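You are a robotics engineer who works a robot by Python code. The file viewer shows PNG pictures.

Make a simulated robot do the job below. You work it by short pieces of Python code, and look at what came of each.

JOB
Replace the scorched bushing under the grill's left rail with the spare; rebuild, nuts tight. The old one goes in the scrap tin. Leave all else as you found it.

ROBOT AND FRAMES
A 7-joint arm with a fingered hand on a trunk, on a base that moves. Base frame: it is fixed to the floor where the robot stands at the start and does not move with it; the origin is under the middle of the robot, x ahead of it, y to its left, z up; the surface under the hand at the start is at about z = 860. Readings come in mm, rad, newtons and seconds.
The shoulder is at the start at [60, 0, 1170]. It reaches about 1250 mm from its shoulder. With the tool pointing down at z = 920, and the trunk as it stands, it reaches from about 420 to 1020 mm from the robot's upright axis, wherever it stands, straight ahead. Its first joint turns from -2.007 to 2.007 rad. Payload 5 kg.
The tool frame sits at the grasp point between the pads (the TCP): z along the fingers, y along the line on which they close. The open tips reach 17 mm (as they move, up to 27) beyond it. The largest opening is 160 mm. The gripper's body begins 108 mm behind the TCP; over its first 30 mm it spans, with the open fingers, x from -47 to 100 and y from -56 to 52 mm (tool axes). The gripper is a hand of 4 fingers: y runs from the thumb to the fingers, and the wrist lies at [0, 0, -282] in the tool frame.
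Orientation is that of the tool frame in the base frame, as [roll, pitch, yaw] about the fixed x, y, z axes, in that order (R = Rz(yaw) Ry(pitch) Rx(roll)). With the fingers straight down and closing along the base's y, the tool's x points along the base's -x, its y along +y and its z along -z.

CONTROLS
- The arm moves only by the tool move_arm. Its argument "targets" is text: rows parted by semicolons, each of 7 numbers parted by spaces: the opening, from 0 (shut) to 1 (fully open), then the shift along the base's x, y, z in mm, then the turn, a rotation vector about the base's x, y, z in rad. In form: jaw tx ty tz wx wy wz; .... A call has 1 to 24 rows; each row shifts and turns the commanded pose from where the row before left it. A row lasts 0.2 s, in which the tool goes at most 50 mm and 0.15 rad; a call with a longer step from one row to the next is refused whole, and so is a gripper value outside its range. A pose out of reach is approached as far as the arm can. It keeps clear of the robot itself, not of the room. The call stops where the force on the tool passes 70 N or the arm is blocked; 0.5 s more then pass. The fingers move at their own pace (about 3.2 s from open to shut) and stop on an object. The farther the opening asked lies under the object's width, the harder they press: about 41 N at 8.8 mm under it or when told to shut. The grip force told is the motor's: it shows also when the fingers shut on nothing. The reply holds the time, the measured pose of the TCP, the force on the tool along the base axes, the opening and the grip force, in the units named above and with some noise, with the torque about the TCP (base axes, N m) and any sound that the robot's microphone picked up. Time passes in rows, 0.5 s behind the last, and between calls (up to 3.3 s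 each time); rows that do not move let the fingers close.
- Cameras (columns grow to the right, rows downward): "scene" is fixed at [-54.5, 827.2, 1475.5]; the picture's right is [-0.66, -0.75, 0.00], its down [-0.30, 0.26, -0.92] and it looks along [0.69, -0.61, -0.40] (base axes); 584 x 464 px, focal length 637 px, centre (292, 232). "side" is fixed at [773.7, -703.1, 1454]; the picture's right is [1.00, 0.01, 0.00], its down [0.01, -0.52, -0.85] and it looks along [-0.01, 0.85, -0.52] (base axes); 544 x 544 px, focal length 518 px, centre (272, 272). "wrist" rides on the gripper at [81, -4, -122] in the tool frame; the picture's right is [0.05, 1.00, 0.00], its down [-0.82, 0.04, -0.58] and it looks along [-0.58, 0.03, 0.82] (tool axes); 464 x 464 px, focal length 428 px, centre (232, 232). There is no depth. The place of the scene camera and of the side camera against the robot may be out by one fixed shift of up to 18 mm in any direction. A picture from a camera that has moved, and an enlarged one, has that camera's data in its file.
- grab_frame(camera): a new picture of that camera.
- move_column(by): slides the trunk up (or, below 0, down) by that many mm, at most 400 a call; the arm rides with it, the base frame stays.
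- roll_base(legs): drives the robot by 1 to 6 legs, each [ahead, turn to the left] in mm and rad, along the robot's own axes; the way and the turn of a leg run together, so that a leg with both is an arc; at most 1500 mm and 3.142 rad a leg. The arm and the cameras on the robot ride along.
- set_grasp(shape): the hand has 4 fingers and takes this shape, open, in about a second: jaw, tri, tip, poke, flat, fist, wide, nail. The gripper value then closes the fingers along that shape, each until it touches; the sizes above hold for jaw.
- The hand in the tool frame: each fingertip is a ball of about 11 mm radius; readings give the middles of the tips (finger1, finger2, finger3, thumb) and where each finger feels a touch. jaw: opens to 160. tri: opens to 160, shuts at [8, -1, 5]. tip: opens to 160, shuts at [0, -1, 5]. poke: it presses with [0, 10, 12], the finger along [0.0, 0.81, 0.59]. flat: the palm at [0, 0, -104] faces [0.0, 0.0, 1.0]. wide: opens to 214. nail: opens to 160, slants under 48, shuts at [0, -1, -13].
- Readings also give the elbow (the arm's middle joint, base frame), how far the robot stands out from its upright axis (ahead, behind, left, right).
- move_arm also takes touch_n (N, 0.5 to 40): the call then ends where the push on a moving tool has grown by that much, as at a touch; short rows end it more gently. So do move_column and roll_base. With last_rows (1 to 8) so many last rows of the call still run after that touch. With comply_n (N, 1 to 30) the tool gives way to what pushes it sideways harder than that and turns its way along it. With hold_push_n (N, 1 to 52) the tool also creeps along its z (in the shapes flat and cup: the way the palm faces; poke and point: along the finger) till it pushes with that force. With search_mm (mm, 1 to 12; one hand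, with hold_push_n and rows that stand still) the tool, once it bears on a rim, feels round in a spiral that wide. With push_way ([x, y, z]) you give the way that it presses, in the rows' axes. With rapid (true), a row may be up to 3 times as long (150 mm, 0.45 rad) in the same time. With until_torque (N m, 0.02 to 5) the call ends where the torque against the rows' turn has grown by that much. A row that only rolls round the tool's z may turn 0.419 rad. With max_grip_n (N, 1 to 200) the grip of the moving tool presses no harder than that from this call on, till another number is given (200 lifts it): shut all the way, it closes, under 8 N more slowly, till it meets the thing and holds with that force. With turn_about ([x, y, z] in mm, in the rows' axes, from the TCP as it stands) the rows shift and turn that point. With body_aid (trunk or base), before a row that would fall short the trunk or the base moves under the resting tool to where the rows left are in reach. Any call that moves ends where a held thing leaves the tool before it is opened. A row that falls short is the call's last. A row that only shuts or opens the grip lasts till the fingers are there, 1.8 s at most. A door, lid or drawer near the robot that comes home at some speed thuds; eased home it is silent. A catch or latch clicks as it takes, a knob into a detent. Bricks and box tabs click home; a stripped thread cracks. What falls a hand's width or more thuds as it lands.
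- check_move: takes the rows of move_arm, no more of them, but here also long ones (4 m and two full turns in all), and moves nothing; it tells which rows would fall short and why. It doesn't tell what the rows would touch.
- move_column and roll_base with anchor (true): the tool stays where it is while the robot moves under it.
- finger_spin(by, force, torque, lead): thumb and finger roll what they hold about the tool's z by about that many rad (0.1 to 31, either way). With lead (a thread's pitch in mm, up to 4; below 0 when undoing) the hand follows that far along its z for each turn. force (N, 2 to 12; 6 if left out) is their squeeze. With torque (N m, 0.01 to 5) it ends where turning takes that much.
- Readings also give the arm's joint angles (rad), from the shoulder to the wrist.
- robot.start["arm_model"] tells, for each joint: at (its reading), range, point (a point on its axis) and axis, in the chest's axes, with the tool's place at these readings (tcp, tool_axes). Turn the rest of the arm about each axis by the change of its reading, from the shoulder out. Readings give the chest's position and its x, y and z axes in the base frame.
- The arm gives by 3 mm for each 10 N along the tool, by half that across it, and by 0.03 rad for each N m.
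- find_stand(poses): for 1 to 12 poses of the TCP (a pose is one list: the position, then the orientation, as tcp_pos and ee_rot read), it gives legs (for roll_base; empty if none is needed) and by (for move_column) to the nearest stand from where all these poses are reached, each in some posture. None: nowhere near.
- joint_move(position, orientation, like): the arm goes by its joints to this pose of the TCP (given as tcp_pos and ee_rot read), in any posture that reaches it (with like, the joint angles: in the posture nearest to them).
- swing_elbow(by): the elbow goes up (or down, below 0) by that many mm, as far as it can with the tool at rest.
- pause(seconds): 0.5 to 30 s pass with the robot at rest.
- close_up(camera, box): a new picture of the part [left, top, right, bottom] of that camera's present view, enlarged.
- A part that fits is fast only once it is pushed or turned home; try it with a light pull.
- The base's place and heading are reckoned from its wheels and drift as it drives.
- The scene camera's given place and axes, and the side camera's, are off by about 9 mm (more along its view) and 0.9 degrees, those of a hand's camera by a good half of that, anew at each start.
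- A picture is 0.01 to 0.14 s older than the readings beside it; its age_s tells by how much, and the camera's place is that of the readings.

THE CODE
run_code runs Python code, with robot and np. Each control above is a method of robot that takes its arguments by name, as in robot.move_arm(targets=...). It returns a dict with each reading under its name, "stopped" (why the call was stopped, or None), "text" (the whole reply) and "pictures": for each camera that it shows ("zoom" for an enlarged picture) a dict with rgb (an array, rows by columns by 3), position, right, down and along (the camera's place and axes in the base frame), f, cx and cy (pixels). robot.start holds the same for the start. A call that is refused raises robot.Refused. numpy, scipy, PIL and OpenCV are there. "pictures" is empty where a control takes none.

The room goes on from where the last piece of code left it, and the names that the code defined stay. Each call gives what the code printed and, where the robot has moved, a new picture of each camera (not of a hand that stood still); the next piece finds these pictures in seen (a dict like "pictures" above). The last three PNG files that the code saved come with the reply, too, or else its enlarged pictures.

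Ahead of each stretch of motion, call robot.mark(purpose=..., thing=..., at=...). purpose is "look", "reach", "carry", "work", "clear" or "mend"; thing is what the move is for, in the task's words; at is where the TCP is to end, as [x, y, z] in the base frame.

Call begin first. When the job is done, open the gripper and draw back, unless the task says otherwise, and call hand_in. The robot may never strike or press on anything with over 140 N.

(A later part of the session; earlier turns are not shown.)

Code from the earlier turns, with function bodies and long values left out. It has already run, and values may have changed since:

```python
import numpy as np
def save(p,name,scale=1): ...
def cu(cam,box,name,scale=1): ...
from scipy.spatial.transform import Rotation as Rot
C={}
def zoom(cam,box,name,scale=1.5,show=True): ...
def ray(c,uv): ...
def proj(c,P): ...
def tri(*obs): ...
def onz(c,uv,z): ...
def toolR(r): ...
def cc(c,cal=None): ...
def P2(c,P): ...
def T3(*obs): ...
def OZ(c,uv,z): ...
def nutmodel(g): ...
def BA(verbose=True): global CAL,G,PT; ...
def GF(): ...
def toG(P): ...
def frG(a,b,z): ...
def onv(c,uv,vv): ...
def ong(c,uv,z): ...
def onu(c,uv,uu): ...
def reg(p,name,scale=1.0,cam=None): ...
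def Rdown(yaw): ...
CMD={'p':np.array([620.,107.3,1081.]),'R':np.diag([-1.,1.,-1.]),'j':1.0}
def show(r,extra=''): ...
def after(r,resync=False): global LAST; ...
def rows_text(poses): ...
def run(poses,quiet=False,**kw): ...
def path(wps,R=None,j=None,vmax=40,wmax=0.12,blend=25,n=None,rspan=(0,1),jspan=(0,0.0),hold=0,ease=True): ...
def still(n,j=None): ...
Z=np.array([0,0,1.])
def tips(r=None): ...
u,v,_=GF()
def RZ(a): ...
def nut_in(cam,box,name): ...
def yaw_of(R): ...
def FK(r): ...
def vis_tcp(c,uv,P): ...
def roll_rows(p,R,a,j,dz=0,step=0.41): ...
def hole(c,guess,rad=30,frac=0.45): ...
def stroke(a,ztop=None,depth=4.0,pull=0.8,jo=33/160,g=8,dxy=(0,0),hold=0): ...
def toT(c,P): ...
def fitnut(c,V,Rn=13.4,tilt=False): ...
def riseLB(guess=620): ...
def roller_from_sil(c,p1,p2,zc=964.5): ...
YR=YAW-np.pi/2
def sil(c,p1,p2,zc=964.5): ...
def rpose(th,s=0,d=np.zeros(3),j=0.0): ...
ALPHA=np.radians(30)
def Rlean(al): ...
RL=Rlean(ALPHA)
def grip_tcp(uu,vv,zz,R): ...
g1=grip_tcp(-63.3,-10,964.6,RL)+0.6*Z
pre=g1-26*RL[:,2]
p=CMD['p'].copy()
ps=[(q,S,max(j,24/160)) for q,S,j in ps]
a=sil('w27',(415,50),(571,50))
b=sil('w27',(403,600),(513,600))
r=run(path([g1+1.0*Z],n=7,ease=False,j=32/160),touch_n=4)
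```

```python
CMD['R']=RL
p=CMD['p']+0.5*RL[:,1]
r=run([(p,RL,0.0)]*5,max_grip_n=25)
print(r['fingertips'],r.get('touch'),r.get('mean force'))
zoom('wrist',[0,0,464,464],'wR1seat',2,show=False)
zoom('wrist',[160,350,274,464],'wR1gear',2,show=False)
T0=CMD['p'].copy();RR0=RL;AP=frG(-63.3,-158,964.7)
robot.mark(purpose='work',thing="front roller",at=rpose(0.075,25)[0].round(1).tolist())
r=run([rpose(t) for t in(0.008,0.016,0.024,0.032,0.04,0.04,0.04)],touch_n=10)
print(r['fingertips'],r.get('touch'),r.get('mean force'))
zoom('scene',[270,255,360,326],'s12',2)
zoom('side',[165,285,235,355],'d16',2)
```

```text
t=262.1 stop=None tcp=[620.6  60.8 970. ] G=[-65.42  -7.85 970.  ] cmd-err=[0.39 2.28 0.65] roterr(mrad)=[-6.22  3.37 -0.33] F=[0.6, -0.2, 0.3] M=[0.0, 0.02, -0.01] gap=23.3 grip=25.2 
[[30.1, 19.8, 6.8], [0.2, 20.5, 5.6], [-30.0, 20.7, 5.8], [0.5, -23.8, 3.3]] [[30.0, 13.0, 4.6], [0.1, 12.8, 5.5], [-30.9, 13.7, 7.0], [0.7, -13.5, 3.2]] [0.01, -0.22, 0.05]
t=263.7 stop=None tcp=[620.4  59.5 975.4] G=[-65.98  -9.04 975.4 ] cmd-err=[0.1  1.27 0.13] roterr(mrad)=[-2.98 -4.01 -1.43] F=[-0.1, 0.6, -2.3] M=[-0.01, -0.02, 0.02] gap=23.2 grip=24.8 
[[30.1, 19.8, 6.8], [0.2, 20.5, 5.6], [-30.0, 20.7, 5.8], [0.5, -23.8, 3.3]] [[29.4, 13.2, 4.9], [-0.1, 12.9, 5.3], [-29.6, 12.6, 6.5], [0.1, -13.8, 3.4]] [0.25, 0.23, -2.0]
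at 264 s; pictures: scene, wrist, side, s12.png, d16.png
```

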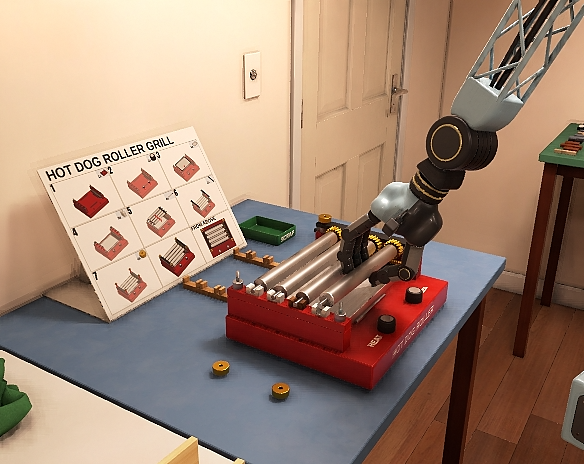

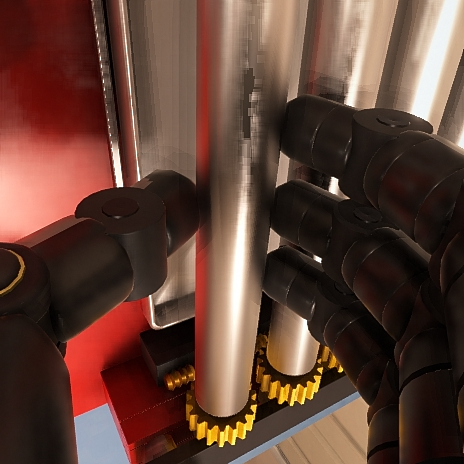

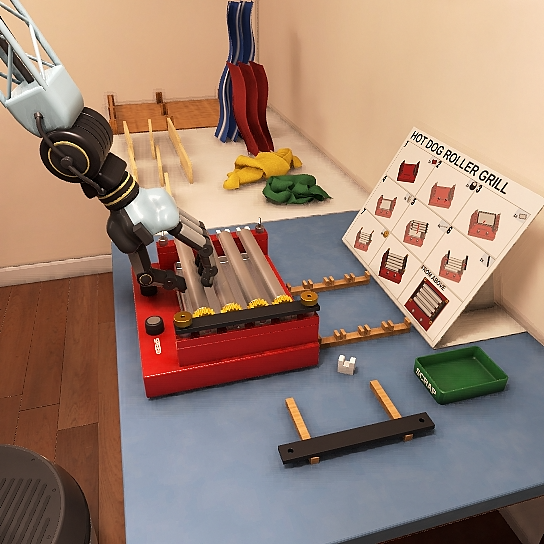

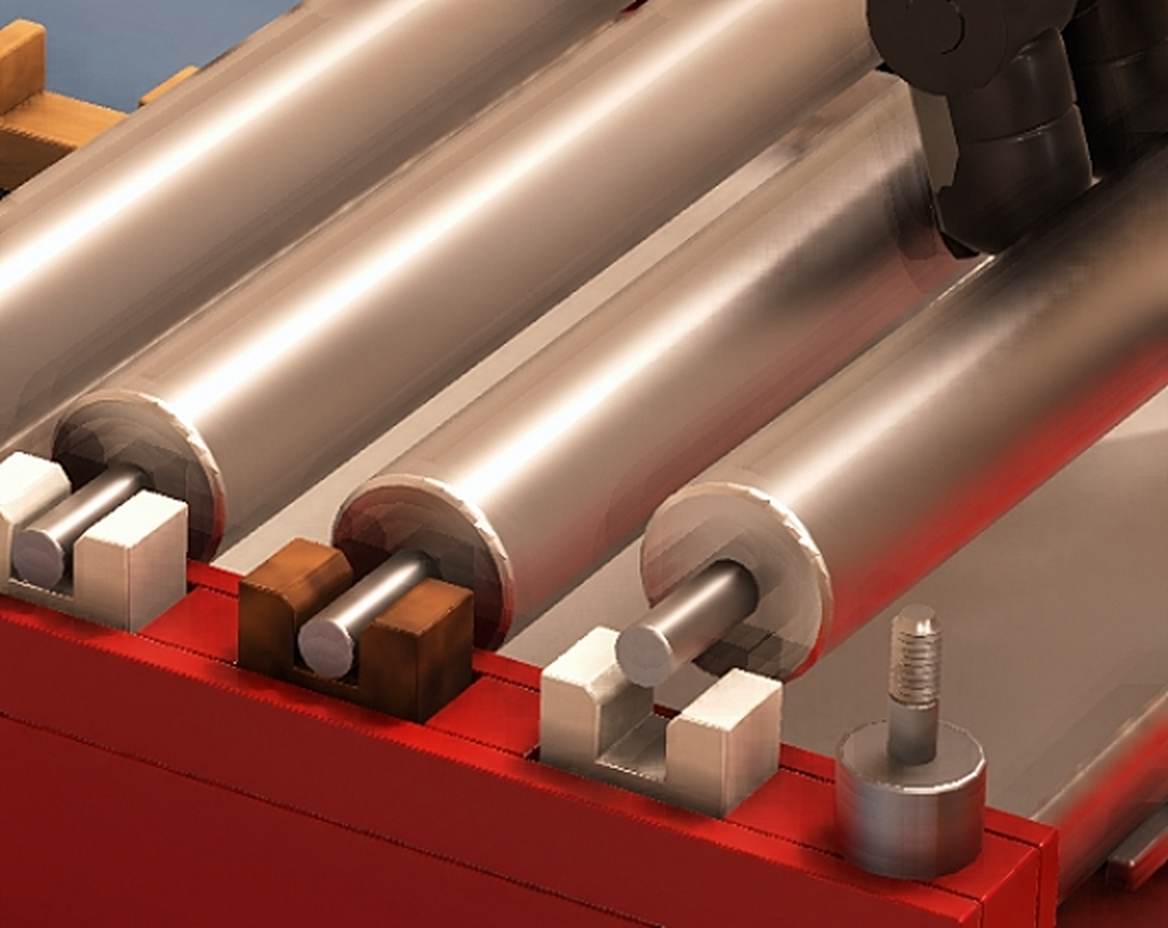

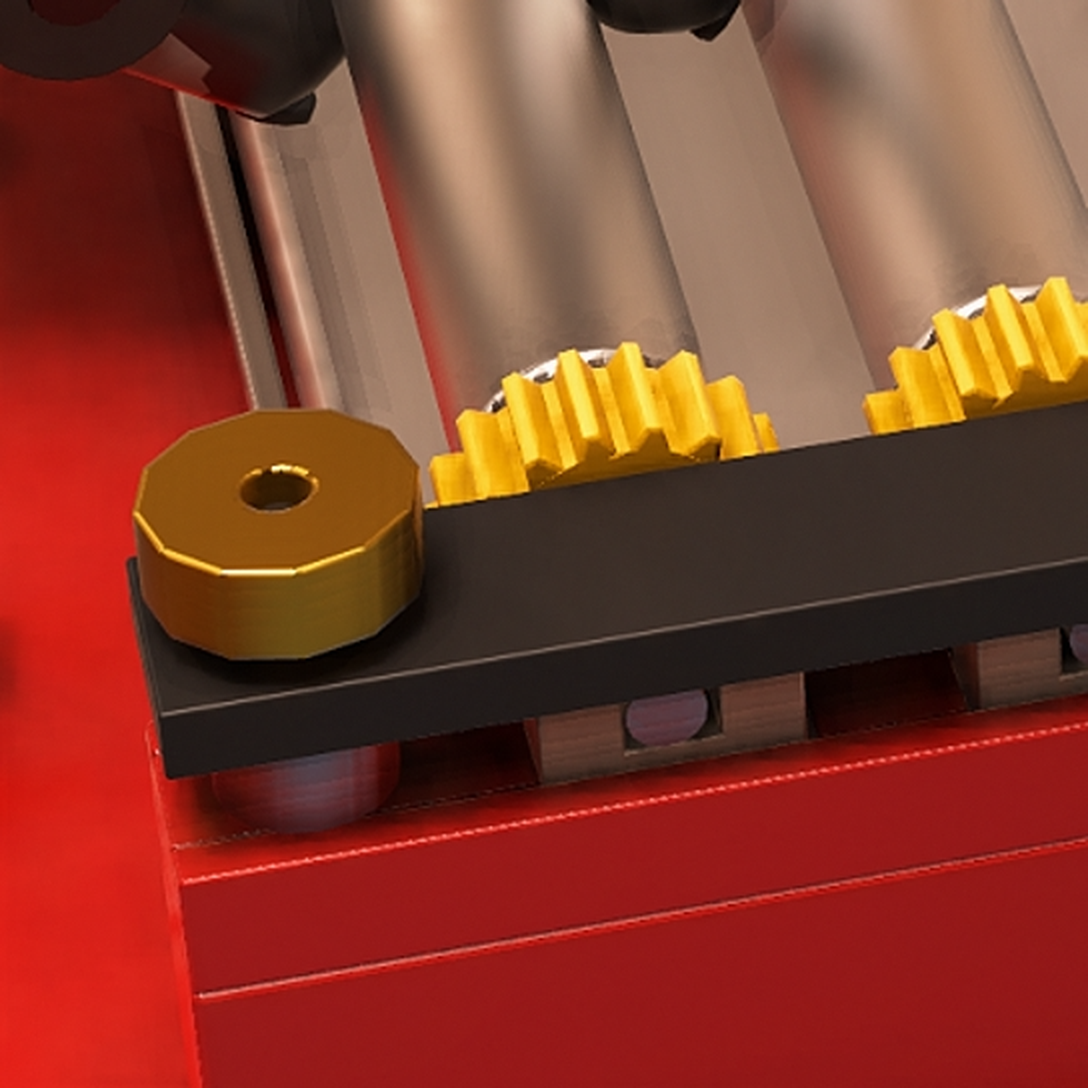

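```python
print(onv('s12',(644,655),154.5))
r=run([rpose(t) for t in(0.05,0.06,0.07,0.078,0.078,0.078)],touch_n=8)
print(r['fingertips'],r.get('touch'),r.get('mean force'))
zoom('scene',[270,255,360,326],'s12',2)
zoom('side',[165,285,235,355],'d16',2)
```

```text
[-63.84 154.5  976.05]
t=265.2 stop=None tcp=[620.6  58.3 982.5] G=[-66.13 -10.25 982.5 ] cmd-err=[0.15 0.55 1.63] roterr(mrad)=[-2.31 -2.76 -2.47] F=[-0.4, 0.8, -2.6] M=[-0.03, 0.01, 0.04] gap=23.3 grip=25.5 
[[30.1, 19.8, 6.8], [0.2, 20.5, 5.6], [-30.0, 20.7, 5.8], [0.5, -23.8, 3.3]] [[30.3, 12.0, 5.2], [-0.2, 12.5, 4.3], [-29.6, 12.6, 5.4], [0.3, -14.3, 3.4]] [-0.16, 0.98, -2.32]
at 265 s; pictures: scene, wrist, side, s12.png, d16.png
```

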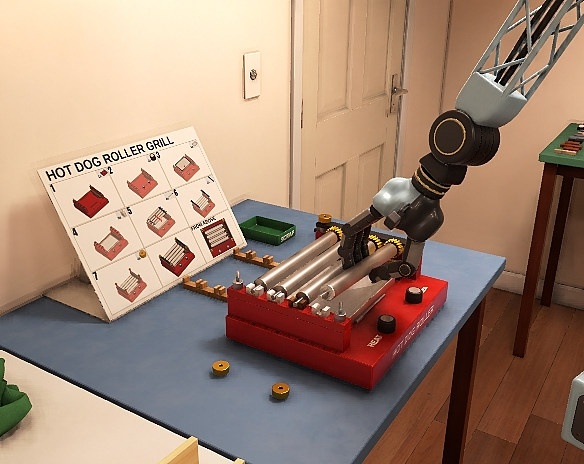

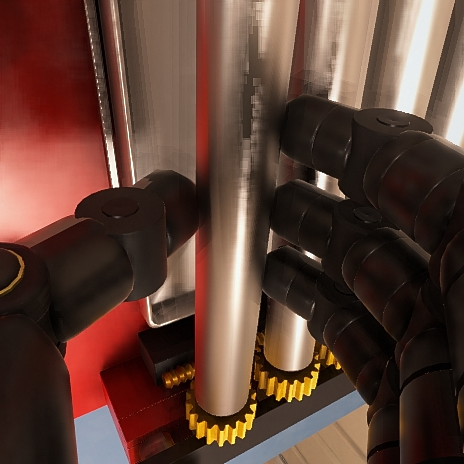

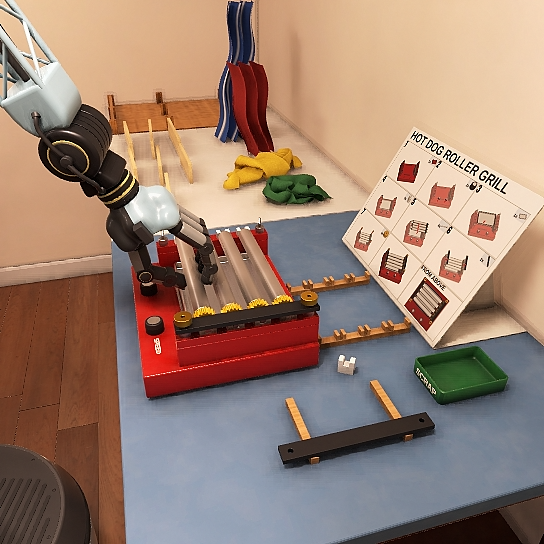

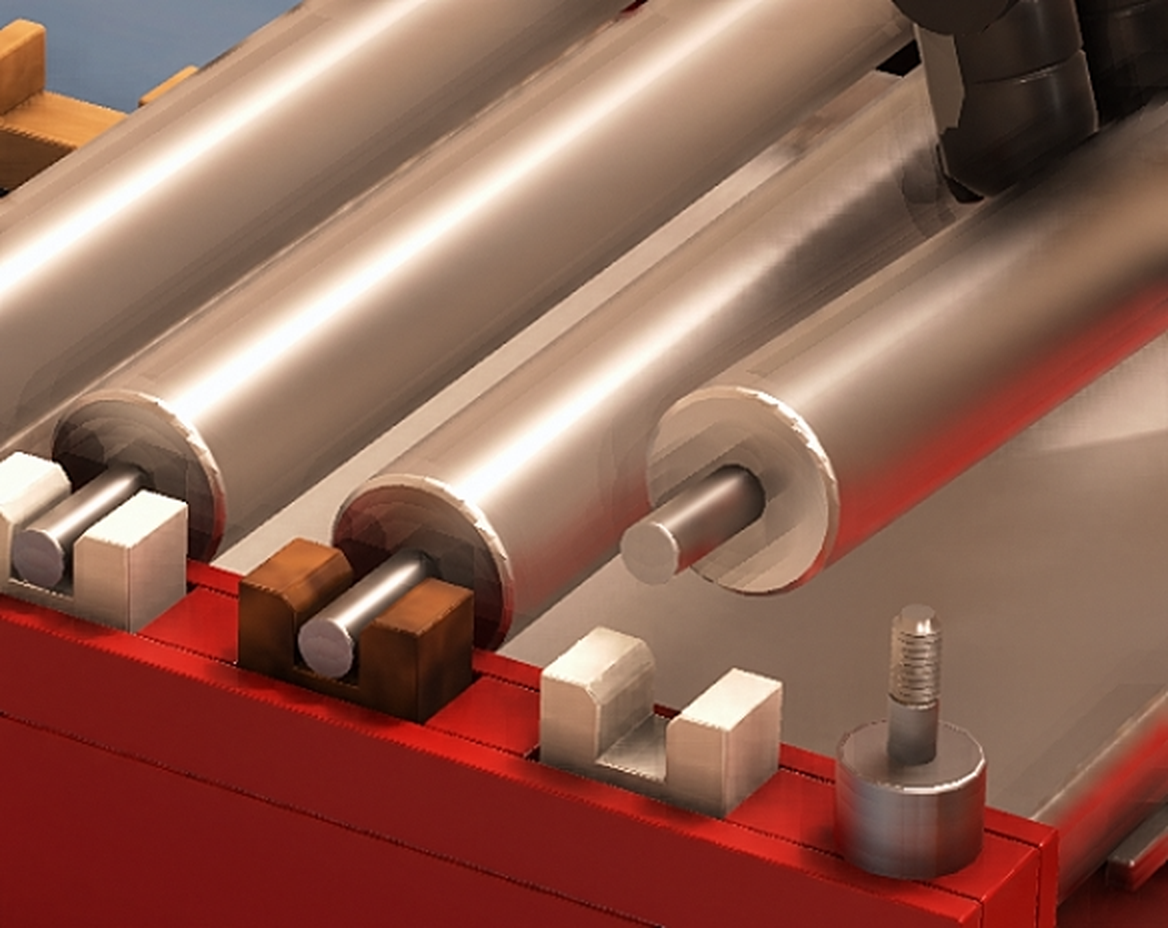

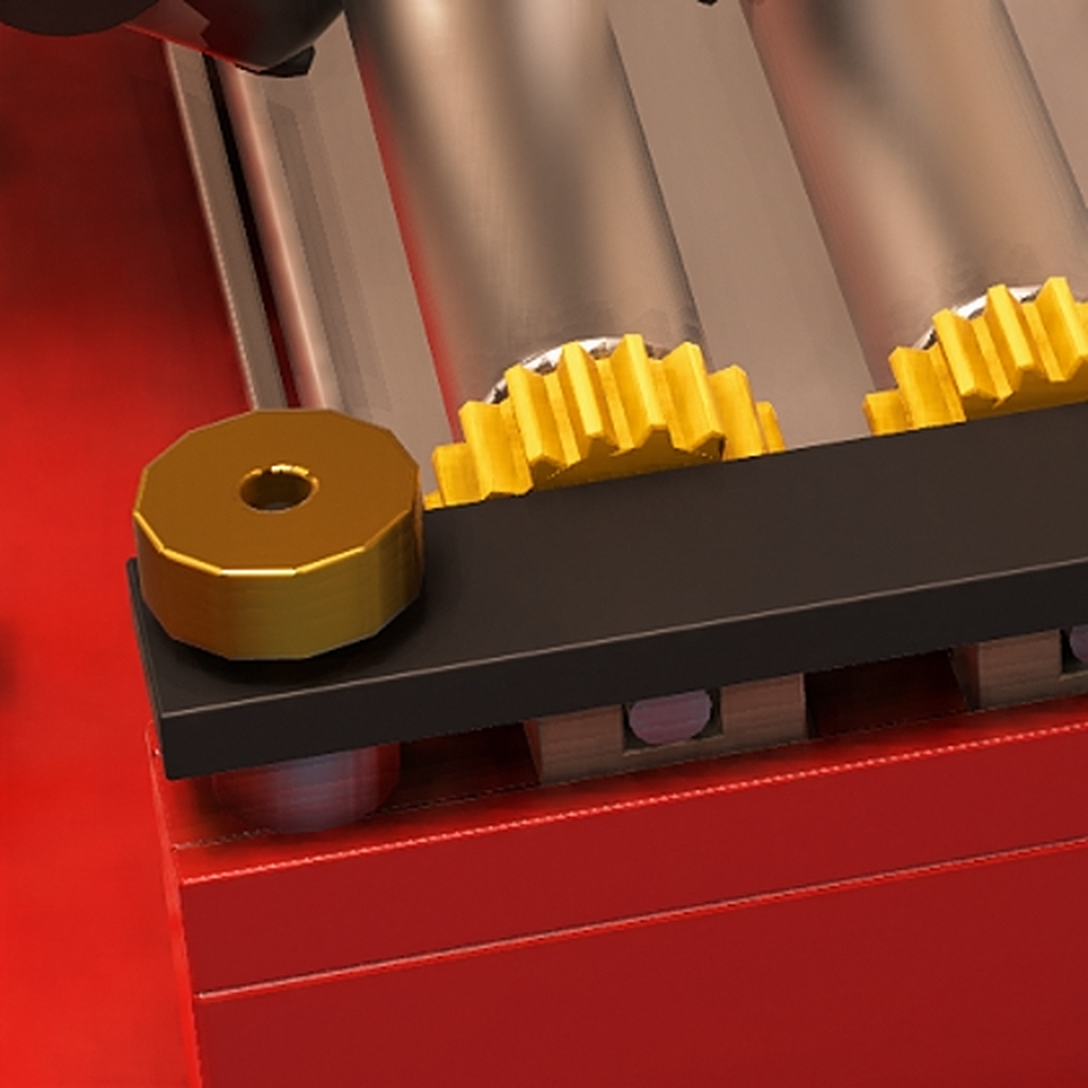

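```python
print(onv('s12',(650,553),154.0))
r=run([rpose(0.078,s) for s in(2,5,8,12,16,20,24,26,26,26)],touch_n=8)
print(r['fingertips'],r.get('touch'),r.get('mean force'))
R1OUT=(CMD['p'].copy(),CMD['R'].copy())
zoom('scene',[360,220,430,276],'sR1out',2)
zoom('side',[165,275,235,345],'dR1out',2)
zoom('wrist',[130,330,290,464],'wR1out',2.3)
```

```text
[-63.94 154.   989.8 ]
t=267.3 stop=None tcp=[613.2  83.9 983.1] G=[-65.89  16.4  983.1 ] cmd-err=[0.18 1.32 0.2 ] roterr(mrad)=[-2.31 -2.76 -2.47] F=[0.7, 1.1, -1.9] M=[0.04, -0.02, 0.0] gap=23.3 grip=25.4 
[[30.1, 19.8, 6.8], [0.2, 20.5, 5.6], [-30.0, 20.7, 5.8], [0.5, -23.8, 3.3]] [[29.3, 12.1, 5.7], [-0.4, 12.5, 4.9], [-30.3, 12.6, 5.5], [-0.3, -14.4, 2.6]] [0.01, -0.06, -2.38]
at 267 s; pictures: scene, wrist, side, sR1out.png, dR1out.png, wR1out.png
```

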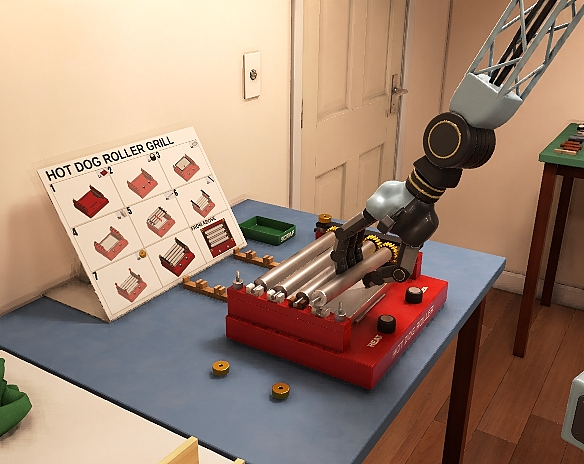

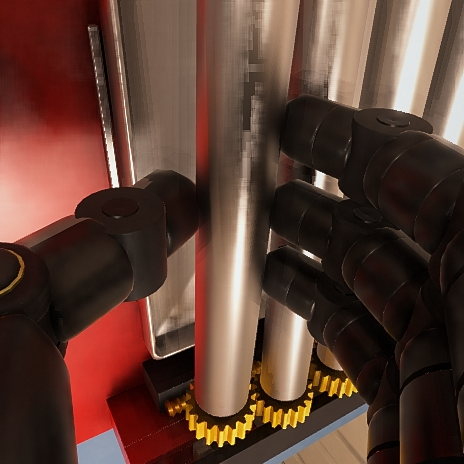

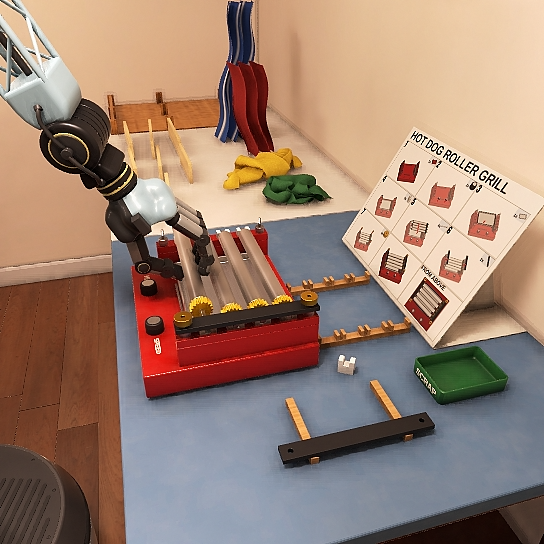

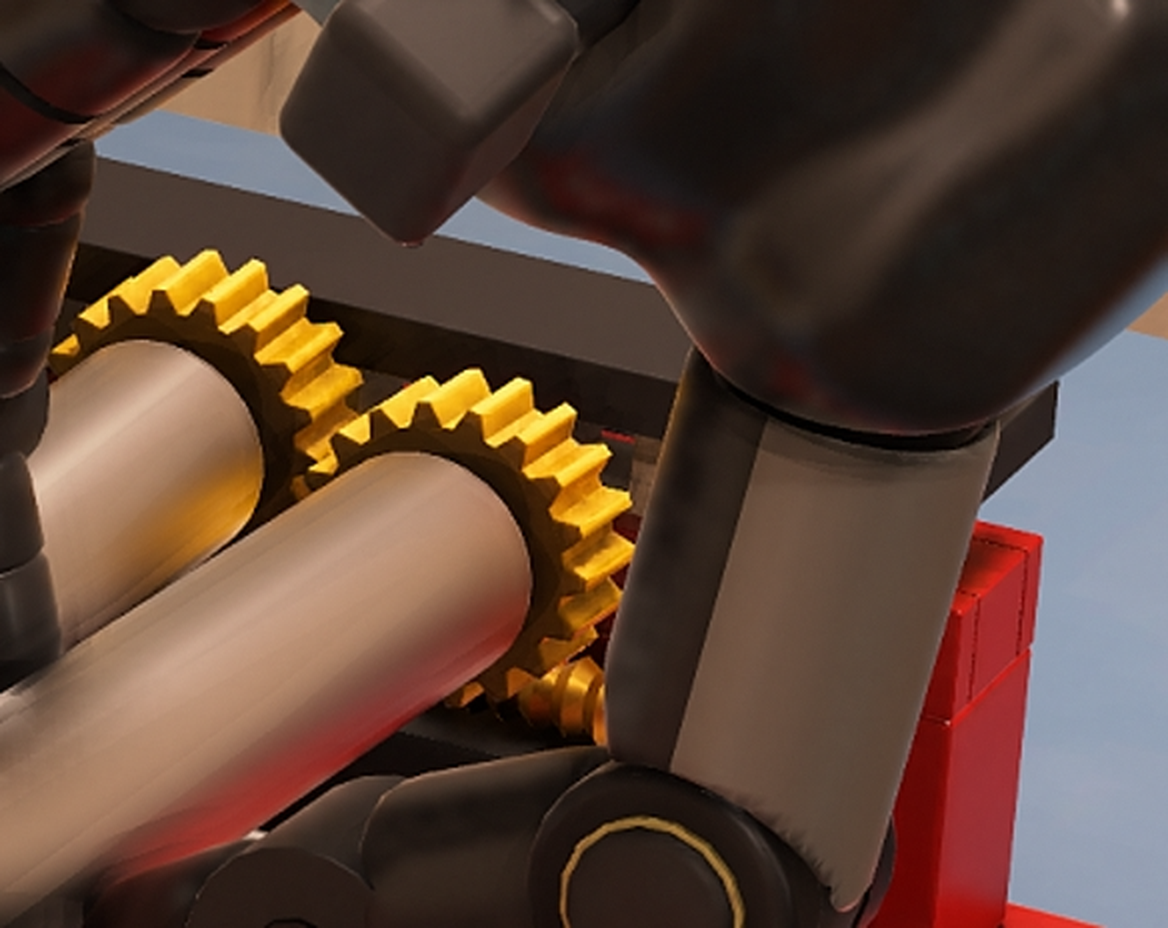

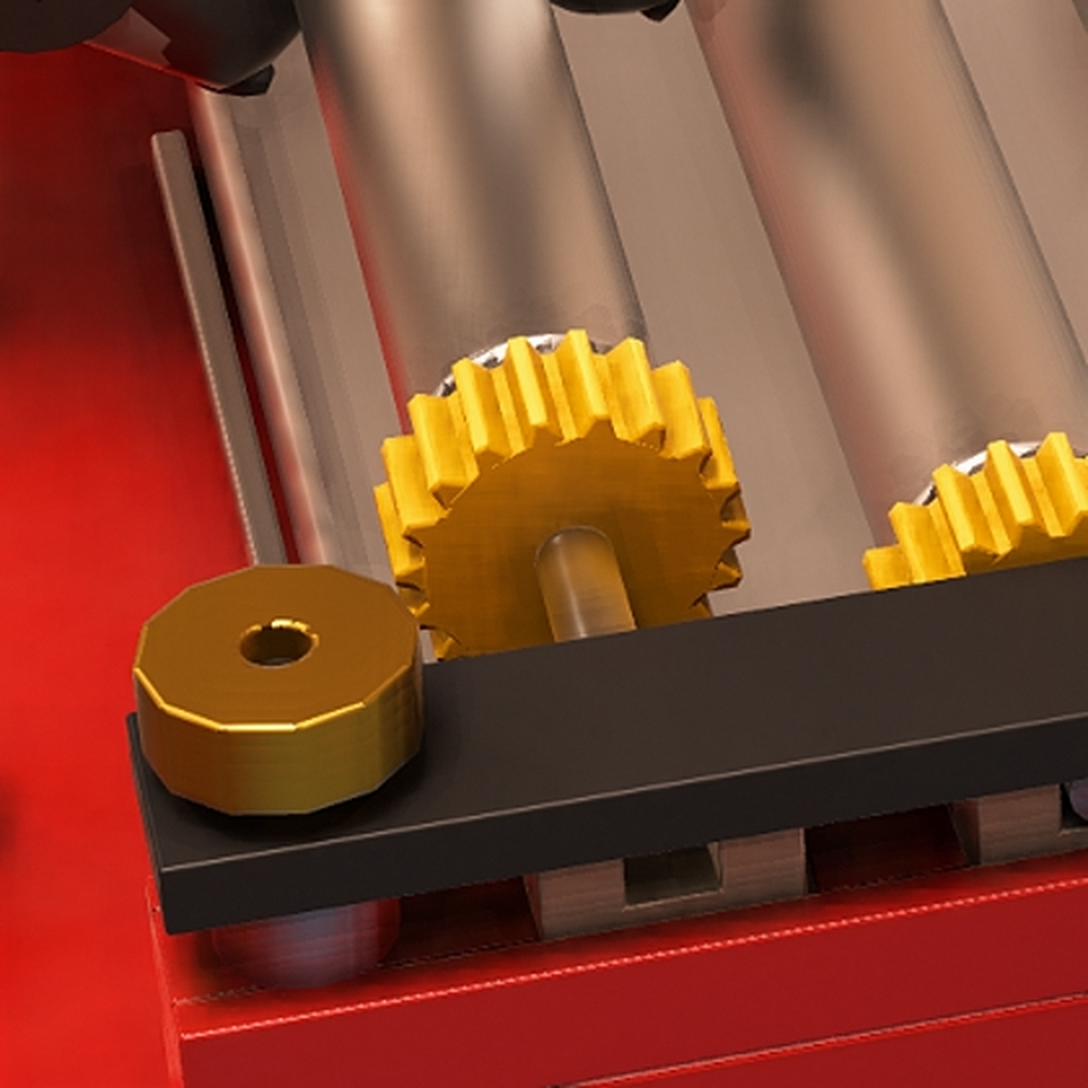

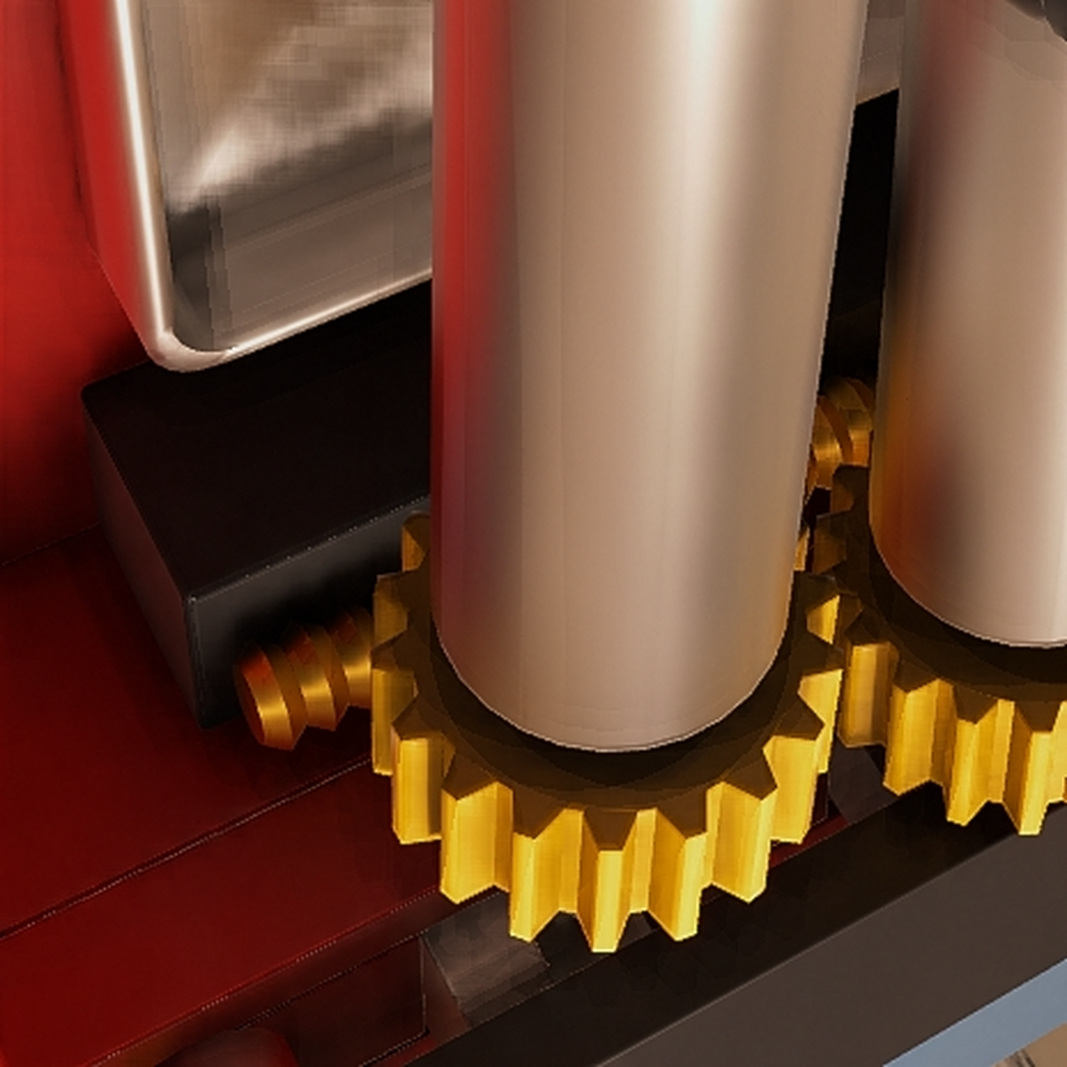

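```python
RK=Rlean(np.radians(12))
tgt=grip_tcp(288,-13.5,885.6,RK)
robot.mark(purpose='carry',thing="front roller",at=tgt.round(1).tolist())
p=CMD['p'].copy()
r=run(path([p+26*Z+2*v],n=6,ease=False),touch_n=6)
assert r['stopped'] is None
p=CMD['p'].copy();a=p.copy();a[2]=1055;b=tgt-25*u;b[2]=1055
ps=path([a,b,tgt+32*Z],R=RK,vmax=32,blend=70,rspan=(0.1,0.7),hold=1);print(len(ps))
print([toG(q[0]).round(0).tolist() for q in ps])
print(robot.check_move(targets=rows_text(ps))['text'])
```

```text
t=269.0 stop=None tcp=[ 610.4   84.4 1008.9] G=[ -68.43   17.68 1008.9 ] cmd-err=[-2.05 -0.1  -0.  ] roterr(mrad)=[-2.31 -2.76 -2.47] F=[0.2, 0.0, -2.6] M=[-0.01, -0.01, 0.0] gap=23.3 grip=24.9 
18
[[-66.0, 17.0, 1021.0], [-59.0, 17.0, 1044.0], [-30.0, 14.0, 1053.0], [1.0, 11.0, 1055.0], [32.0, 8.0, 1055.0], [64.0, 5.0, 1055.0], [95.0, 2.0, 1055.0], [126.0, -1.0, 1055.0], [157.0, -4.0, 1055.0], [188.0, -7.0, 1055.0], [219.0, -9.0, 1052.0], [247.0, -12.0, 1038.0], [266.0, -13.0, 1014.0], [275.0, -14.0, 984.0], [281.0, -14.0, 953.0], [285.0, -13.0, 932.0], [287.0, -14.0, 922.0], [287.0, -14.0, 922.0]]
every row is in reach
fingertips at the last pose, as now bent (base frame): [[971.0, 192.0, 921.0], [979.0, 163.0, 921.0], [988.0, 134.0, 921.0], [938.0, 151.0, 914.0]]
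at 269 s; pictures: scene, wrist, side
```

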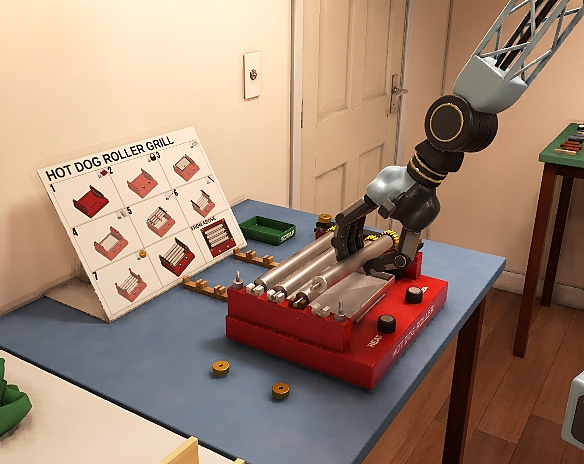

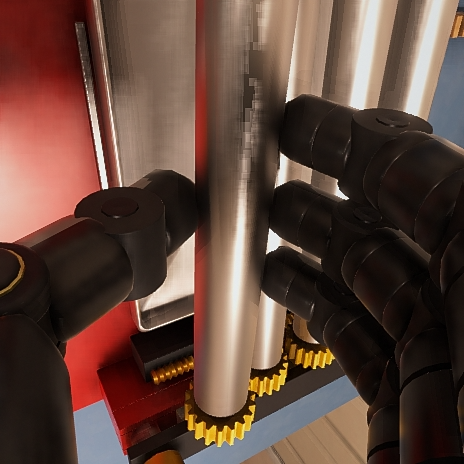

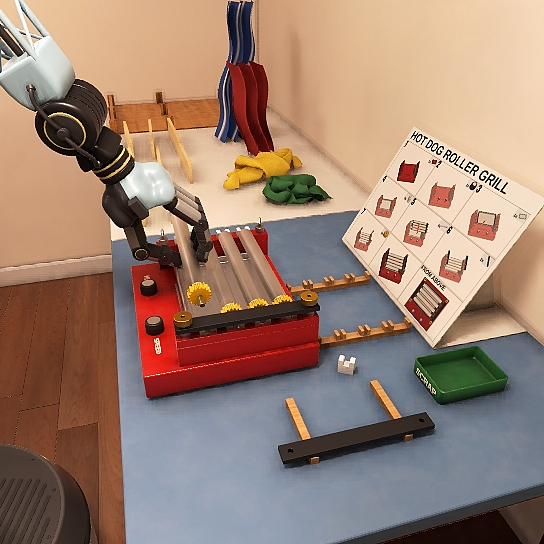

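```python
zoom('side',[165,265,235,335],'dR1up',2,show=False)
r=run(ps)
print(r['fingertips'],r.get('touch'),r['joint angles'])
zoom('side',[320,240,440,360],'d17',2)
zoom('wrist',[0,0,464,464],'w28',2)
```

```text
t=272.9 stop=None tcp=[961.5 158.1 923.9] G=[289.07 -12.28 923.9 ] cmd-err=[1.67 1.77 1.41] roterr(mrad)=[ 2.25 -0.53 -0.32] F=[0.2, 0.0, -2.6] M=[-0.02, -0.02, -0.02] gap=23.3 grip=25.1 
[[30.1, 19.8, 6.8], [-0.1, 20.0, 6.1], [-29.7, 20.0, 6.3], [0.4, -24.2, 3.5]] [[30.6, 12.4, 4.2], [-0.2, 11.6, 4.3], [-30.3, 11.7, 5.4], [0.4, -15.5, 2.4]] [-0.047, 1.005, 0.232, 1.134, -0.229, 0.813, 0.003]
at 273 s; pictures: scene, wrist, side, d17.png, w28.png
```

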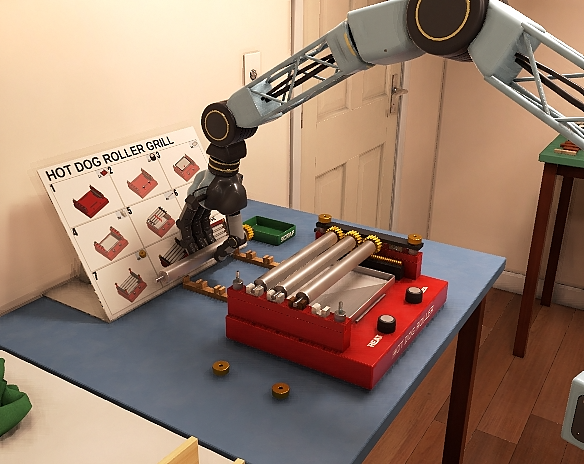

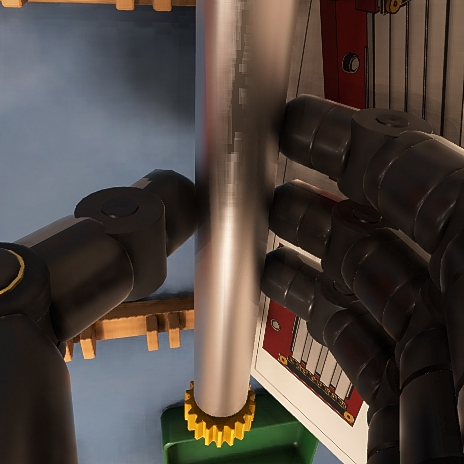

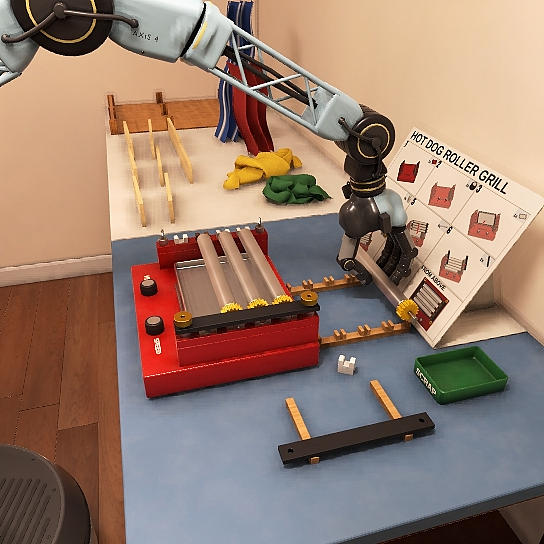

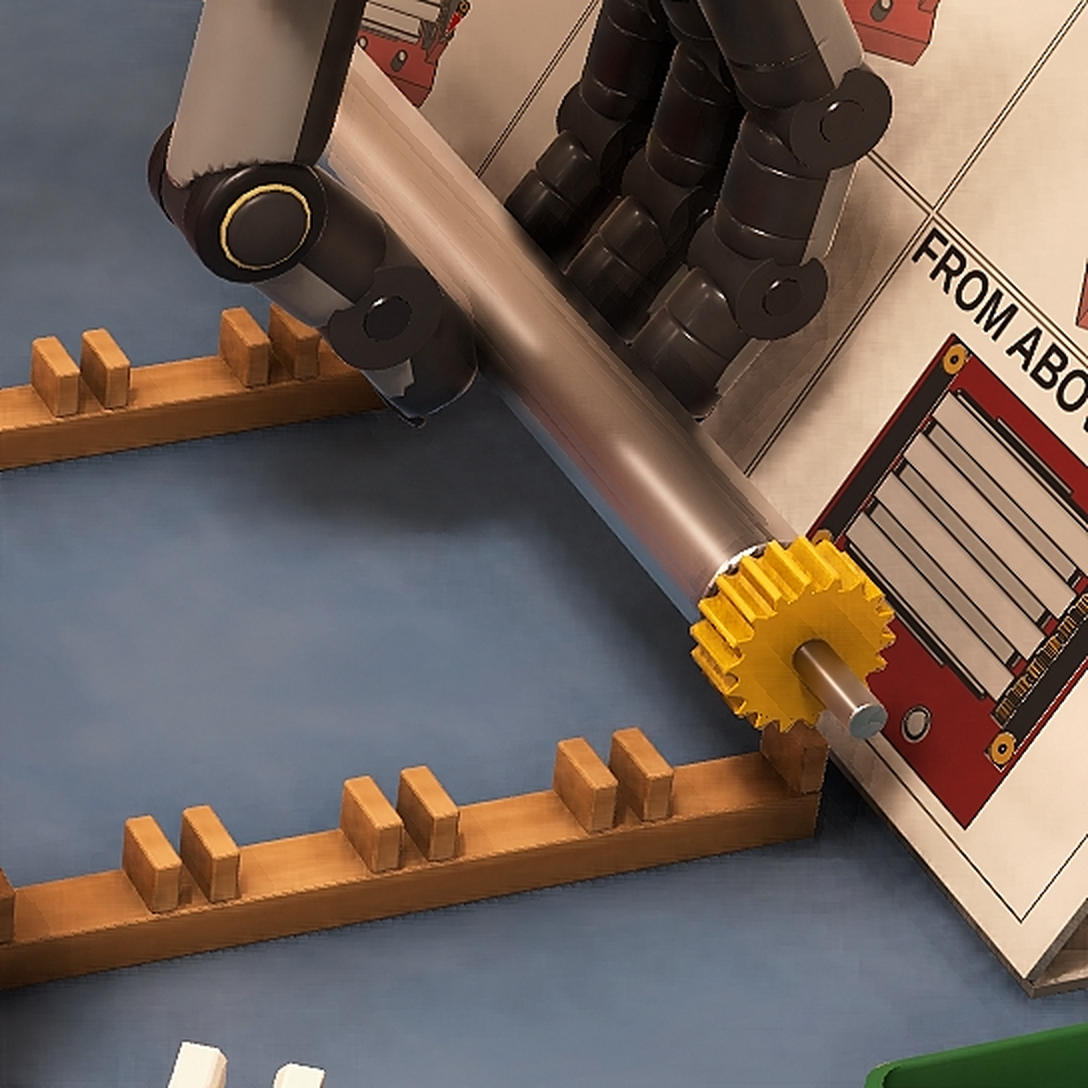

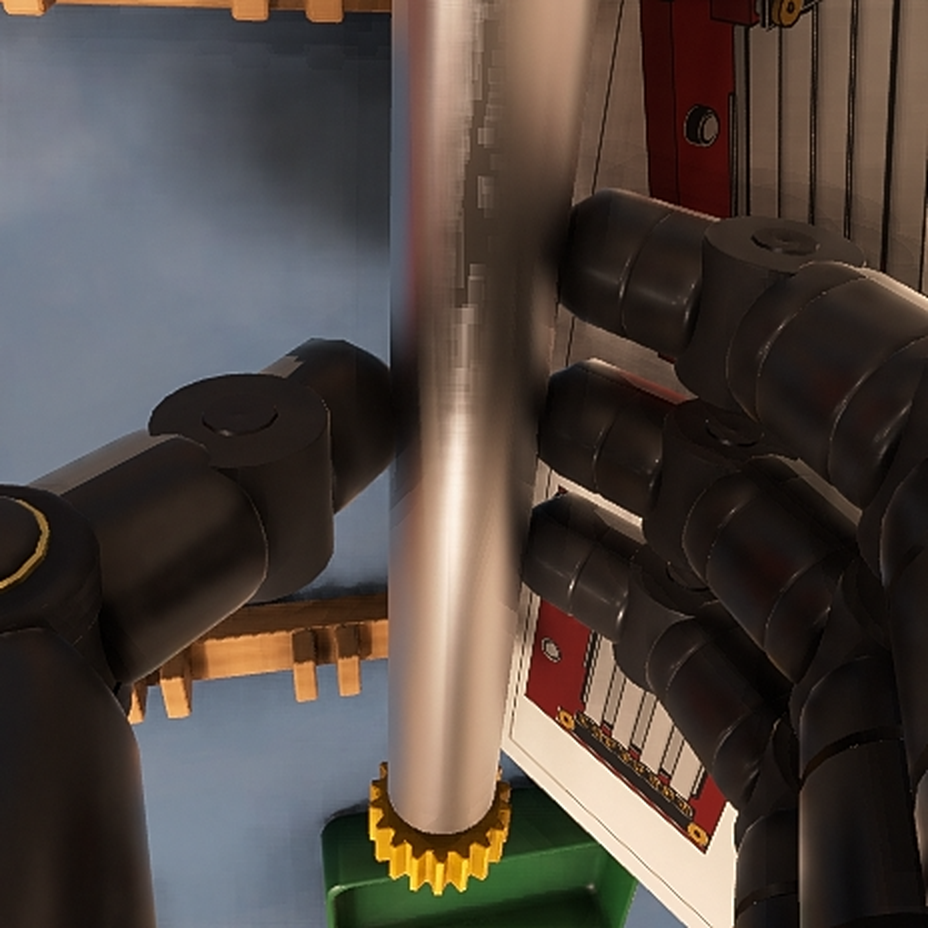

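```python
print('t',toG(C['w28']['t']))
print('posts wrist',[ong('w28',p,882) for p in [(306,688),(349,682),(250,20),(325,22),(178,706)]])
print('posts side',[ong('d17',p,882) for p in [(586,762),(643,752),(373,800),(430,790),(152,839),(212,828),(246,327)]])
print('post tri',toG(T3(('w28',(349,682)),('d17',(643,752)))[0]),toG(T3(('w28',(306,688)),('d17',(586,762)))[0]))
print('bar',[onv('d17',p,-122) for p in [(672,777),(668,820),(668,860),(814,795),(812,838),(650,779)]])
print('gear tooth',toG(T3(('w28',(440,893)),('d17',(790,598)))[0]))
print('axle tip',onv('d17',(868,722),-161),'gear c',onv('d17',(806,656),-139))
zc=C['w28']['t'][2]-5
print(sil('w28',(392,50),(593,50),zc),sil('w28',(388,750),(501,750),zc))
```

```text
t [289.71 -13.81 922.48]
posts wrist [array([ 257.87, -122.72,  882.  ]), array([ 269.72, -122.49,  882.  ]), array([257.36,  43.12, 882.  ]), array([269.57,  43.12, 882.  ]), array([ 223.84, -123.46,  882.  ])]
posts side [array([ 257.69, -118.11,  882.  ]), array([ 270.06, -118.25,  882.  ]), array([ 212.01, -117.78,  882.  ]), array([ 224.11, -117.92,  882.  ]), array([ 165.77, -117.32,  882.  ]), array([ 178.27, -117.32,  882.  ]), array([258.04,  52.29, 882.  ])]
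post tri [ 269.24 -120.2   883.71] [ 257.22 -120.14  883.79]
bar [array([ 275.09, -122.  ,  877.48]), array([ 275.68, -122.  ,  866.64]), array([ 277.09, -122.  ,  856.24]), array([ 308.28, -122.  ,  866.01]), array([ 309.56, -122.  ,  854.83]), array([ 270.19, -122.  ,  878.01])]
gear tooth [ 284.33 -141.76  933.72]
axle tip [ 290.38 -161.    915.61] gear c [ 289.45 -139.    915.86]
[289.7   45.48  13.7 ] [ 289.5  -109.57   13.58]
at 273 s; pictures: none, as the robot has not moved
```

```python
q=CMD['p']-3.1*u-5.5*v;q[2]=902
q2=q.copy();q2[2]=884
sv=dict(CMD);ps=path([q],n=4,ease=False);CMD['p']=q;ps+=path([q2],n=9,ease=False);CMD.update(sv)
r=run(ps,touch_n=4)
CMD['R']=RK
print(r['fingertips'],r.get('touch'))
zoom('side',[320,240,440,360],'d17',2)
zoom('scene',[150,230,270,325],'s13',2)
```

```text
t=275.8 stop=stopped in row 12: the force on the tool changed by as much as was asked; the commanded pose now lies on the row's line, as far along as the tool got tcp=[957.5 152.  892.4] G=[283.49 -16.98 892.4 ] cmd-err=[-0.93  1.83  8.4 ] roterr(mrad)=[ 3.2  -0.25 -0.32] F=[2.5, 0.5, -1.9] M=[-0.05, 0.01, 0.03] gap=23.3 grip=25.2 
[[30.1, 19.8, 6.8], [-0.1, 20.0, 6.1], [-29.7, 20.0, 6.3], [0.4, -24.2, 3.5]] [[30.3, 12.4, 5.2], [0.4, 12.9, 5.0], [-30.3, 13.3, 5.2], [-0.2, -14.7, 3.5]]
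at 276 s; pictures: scene, wrist, side, d17.png, s13.png
```

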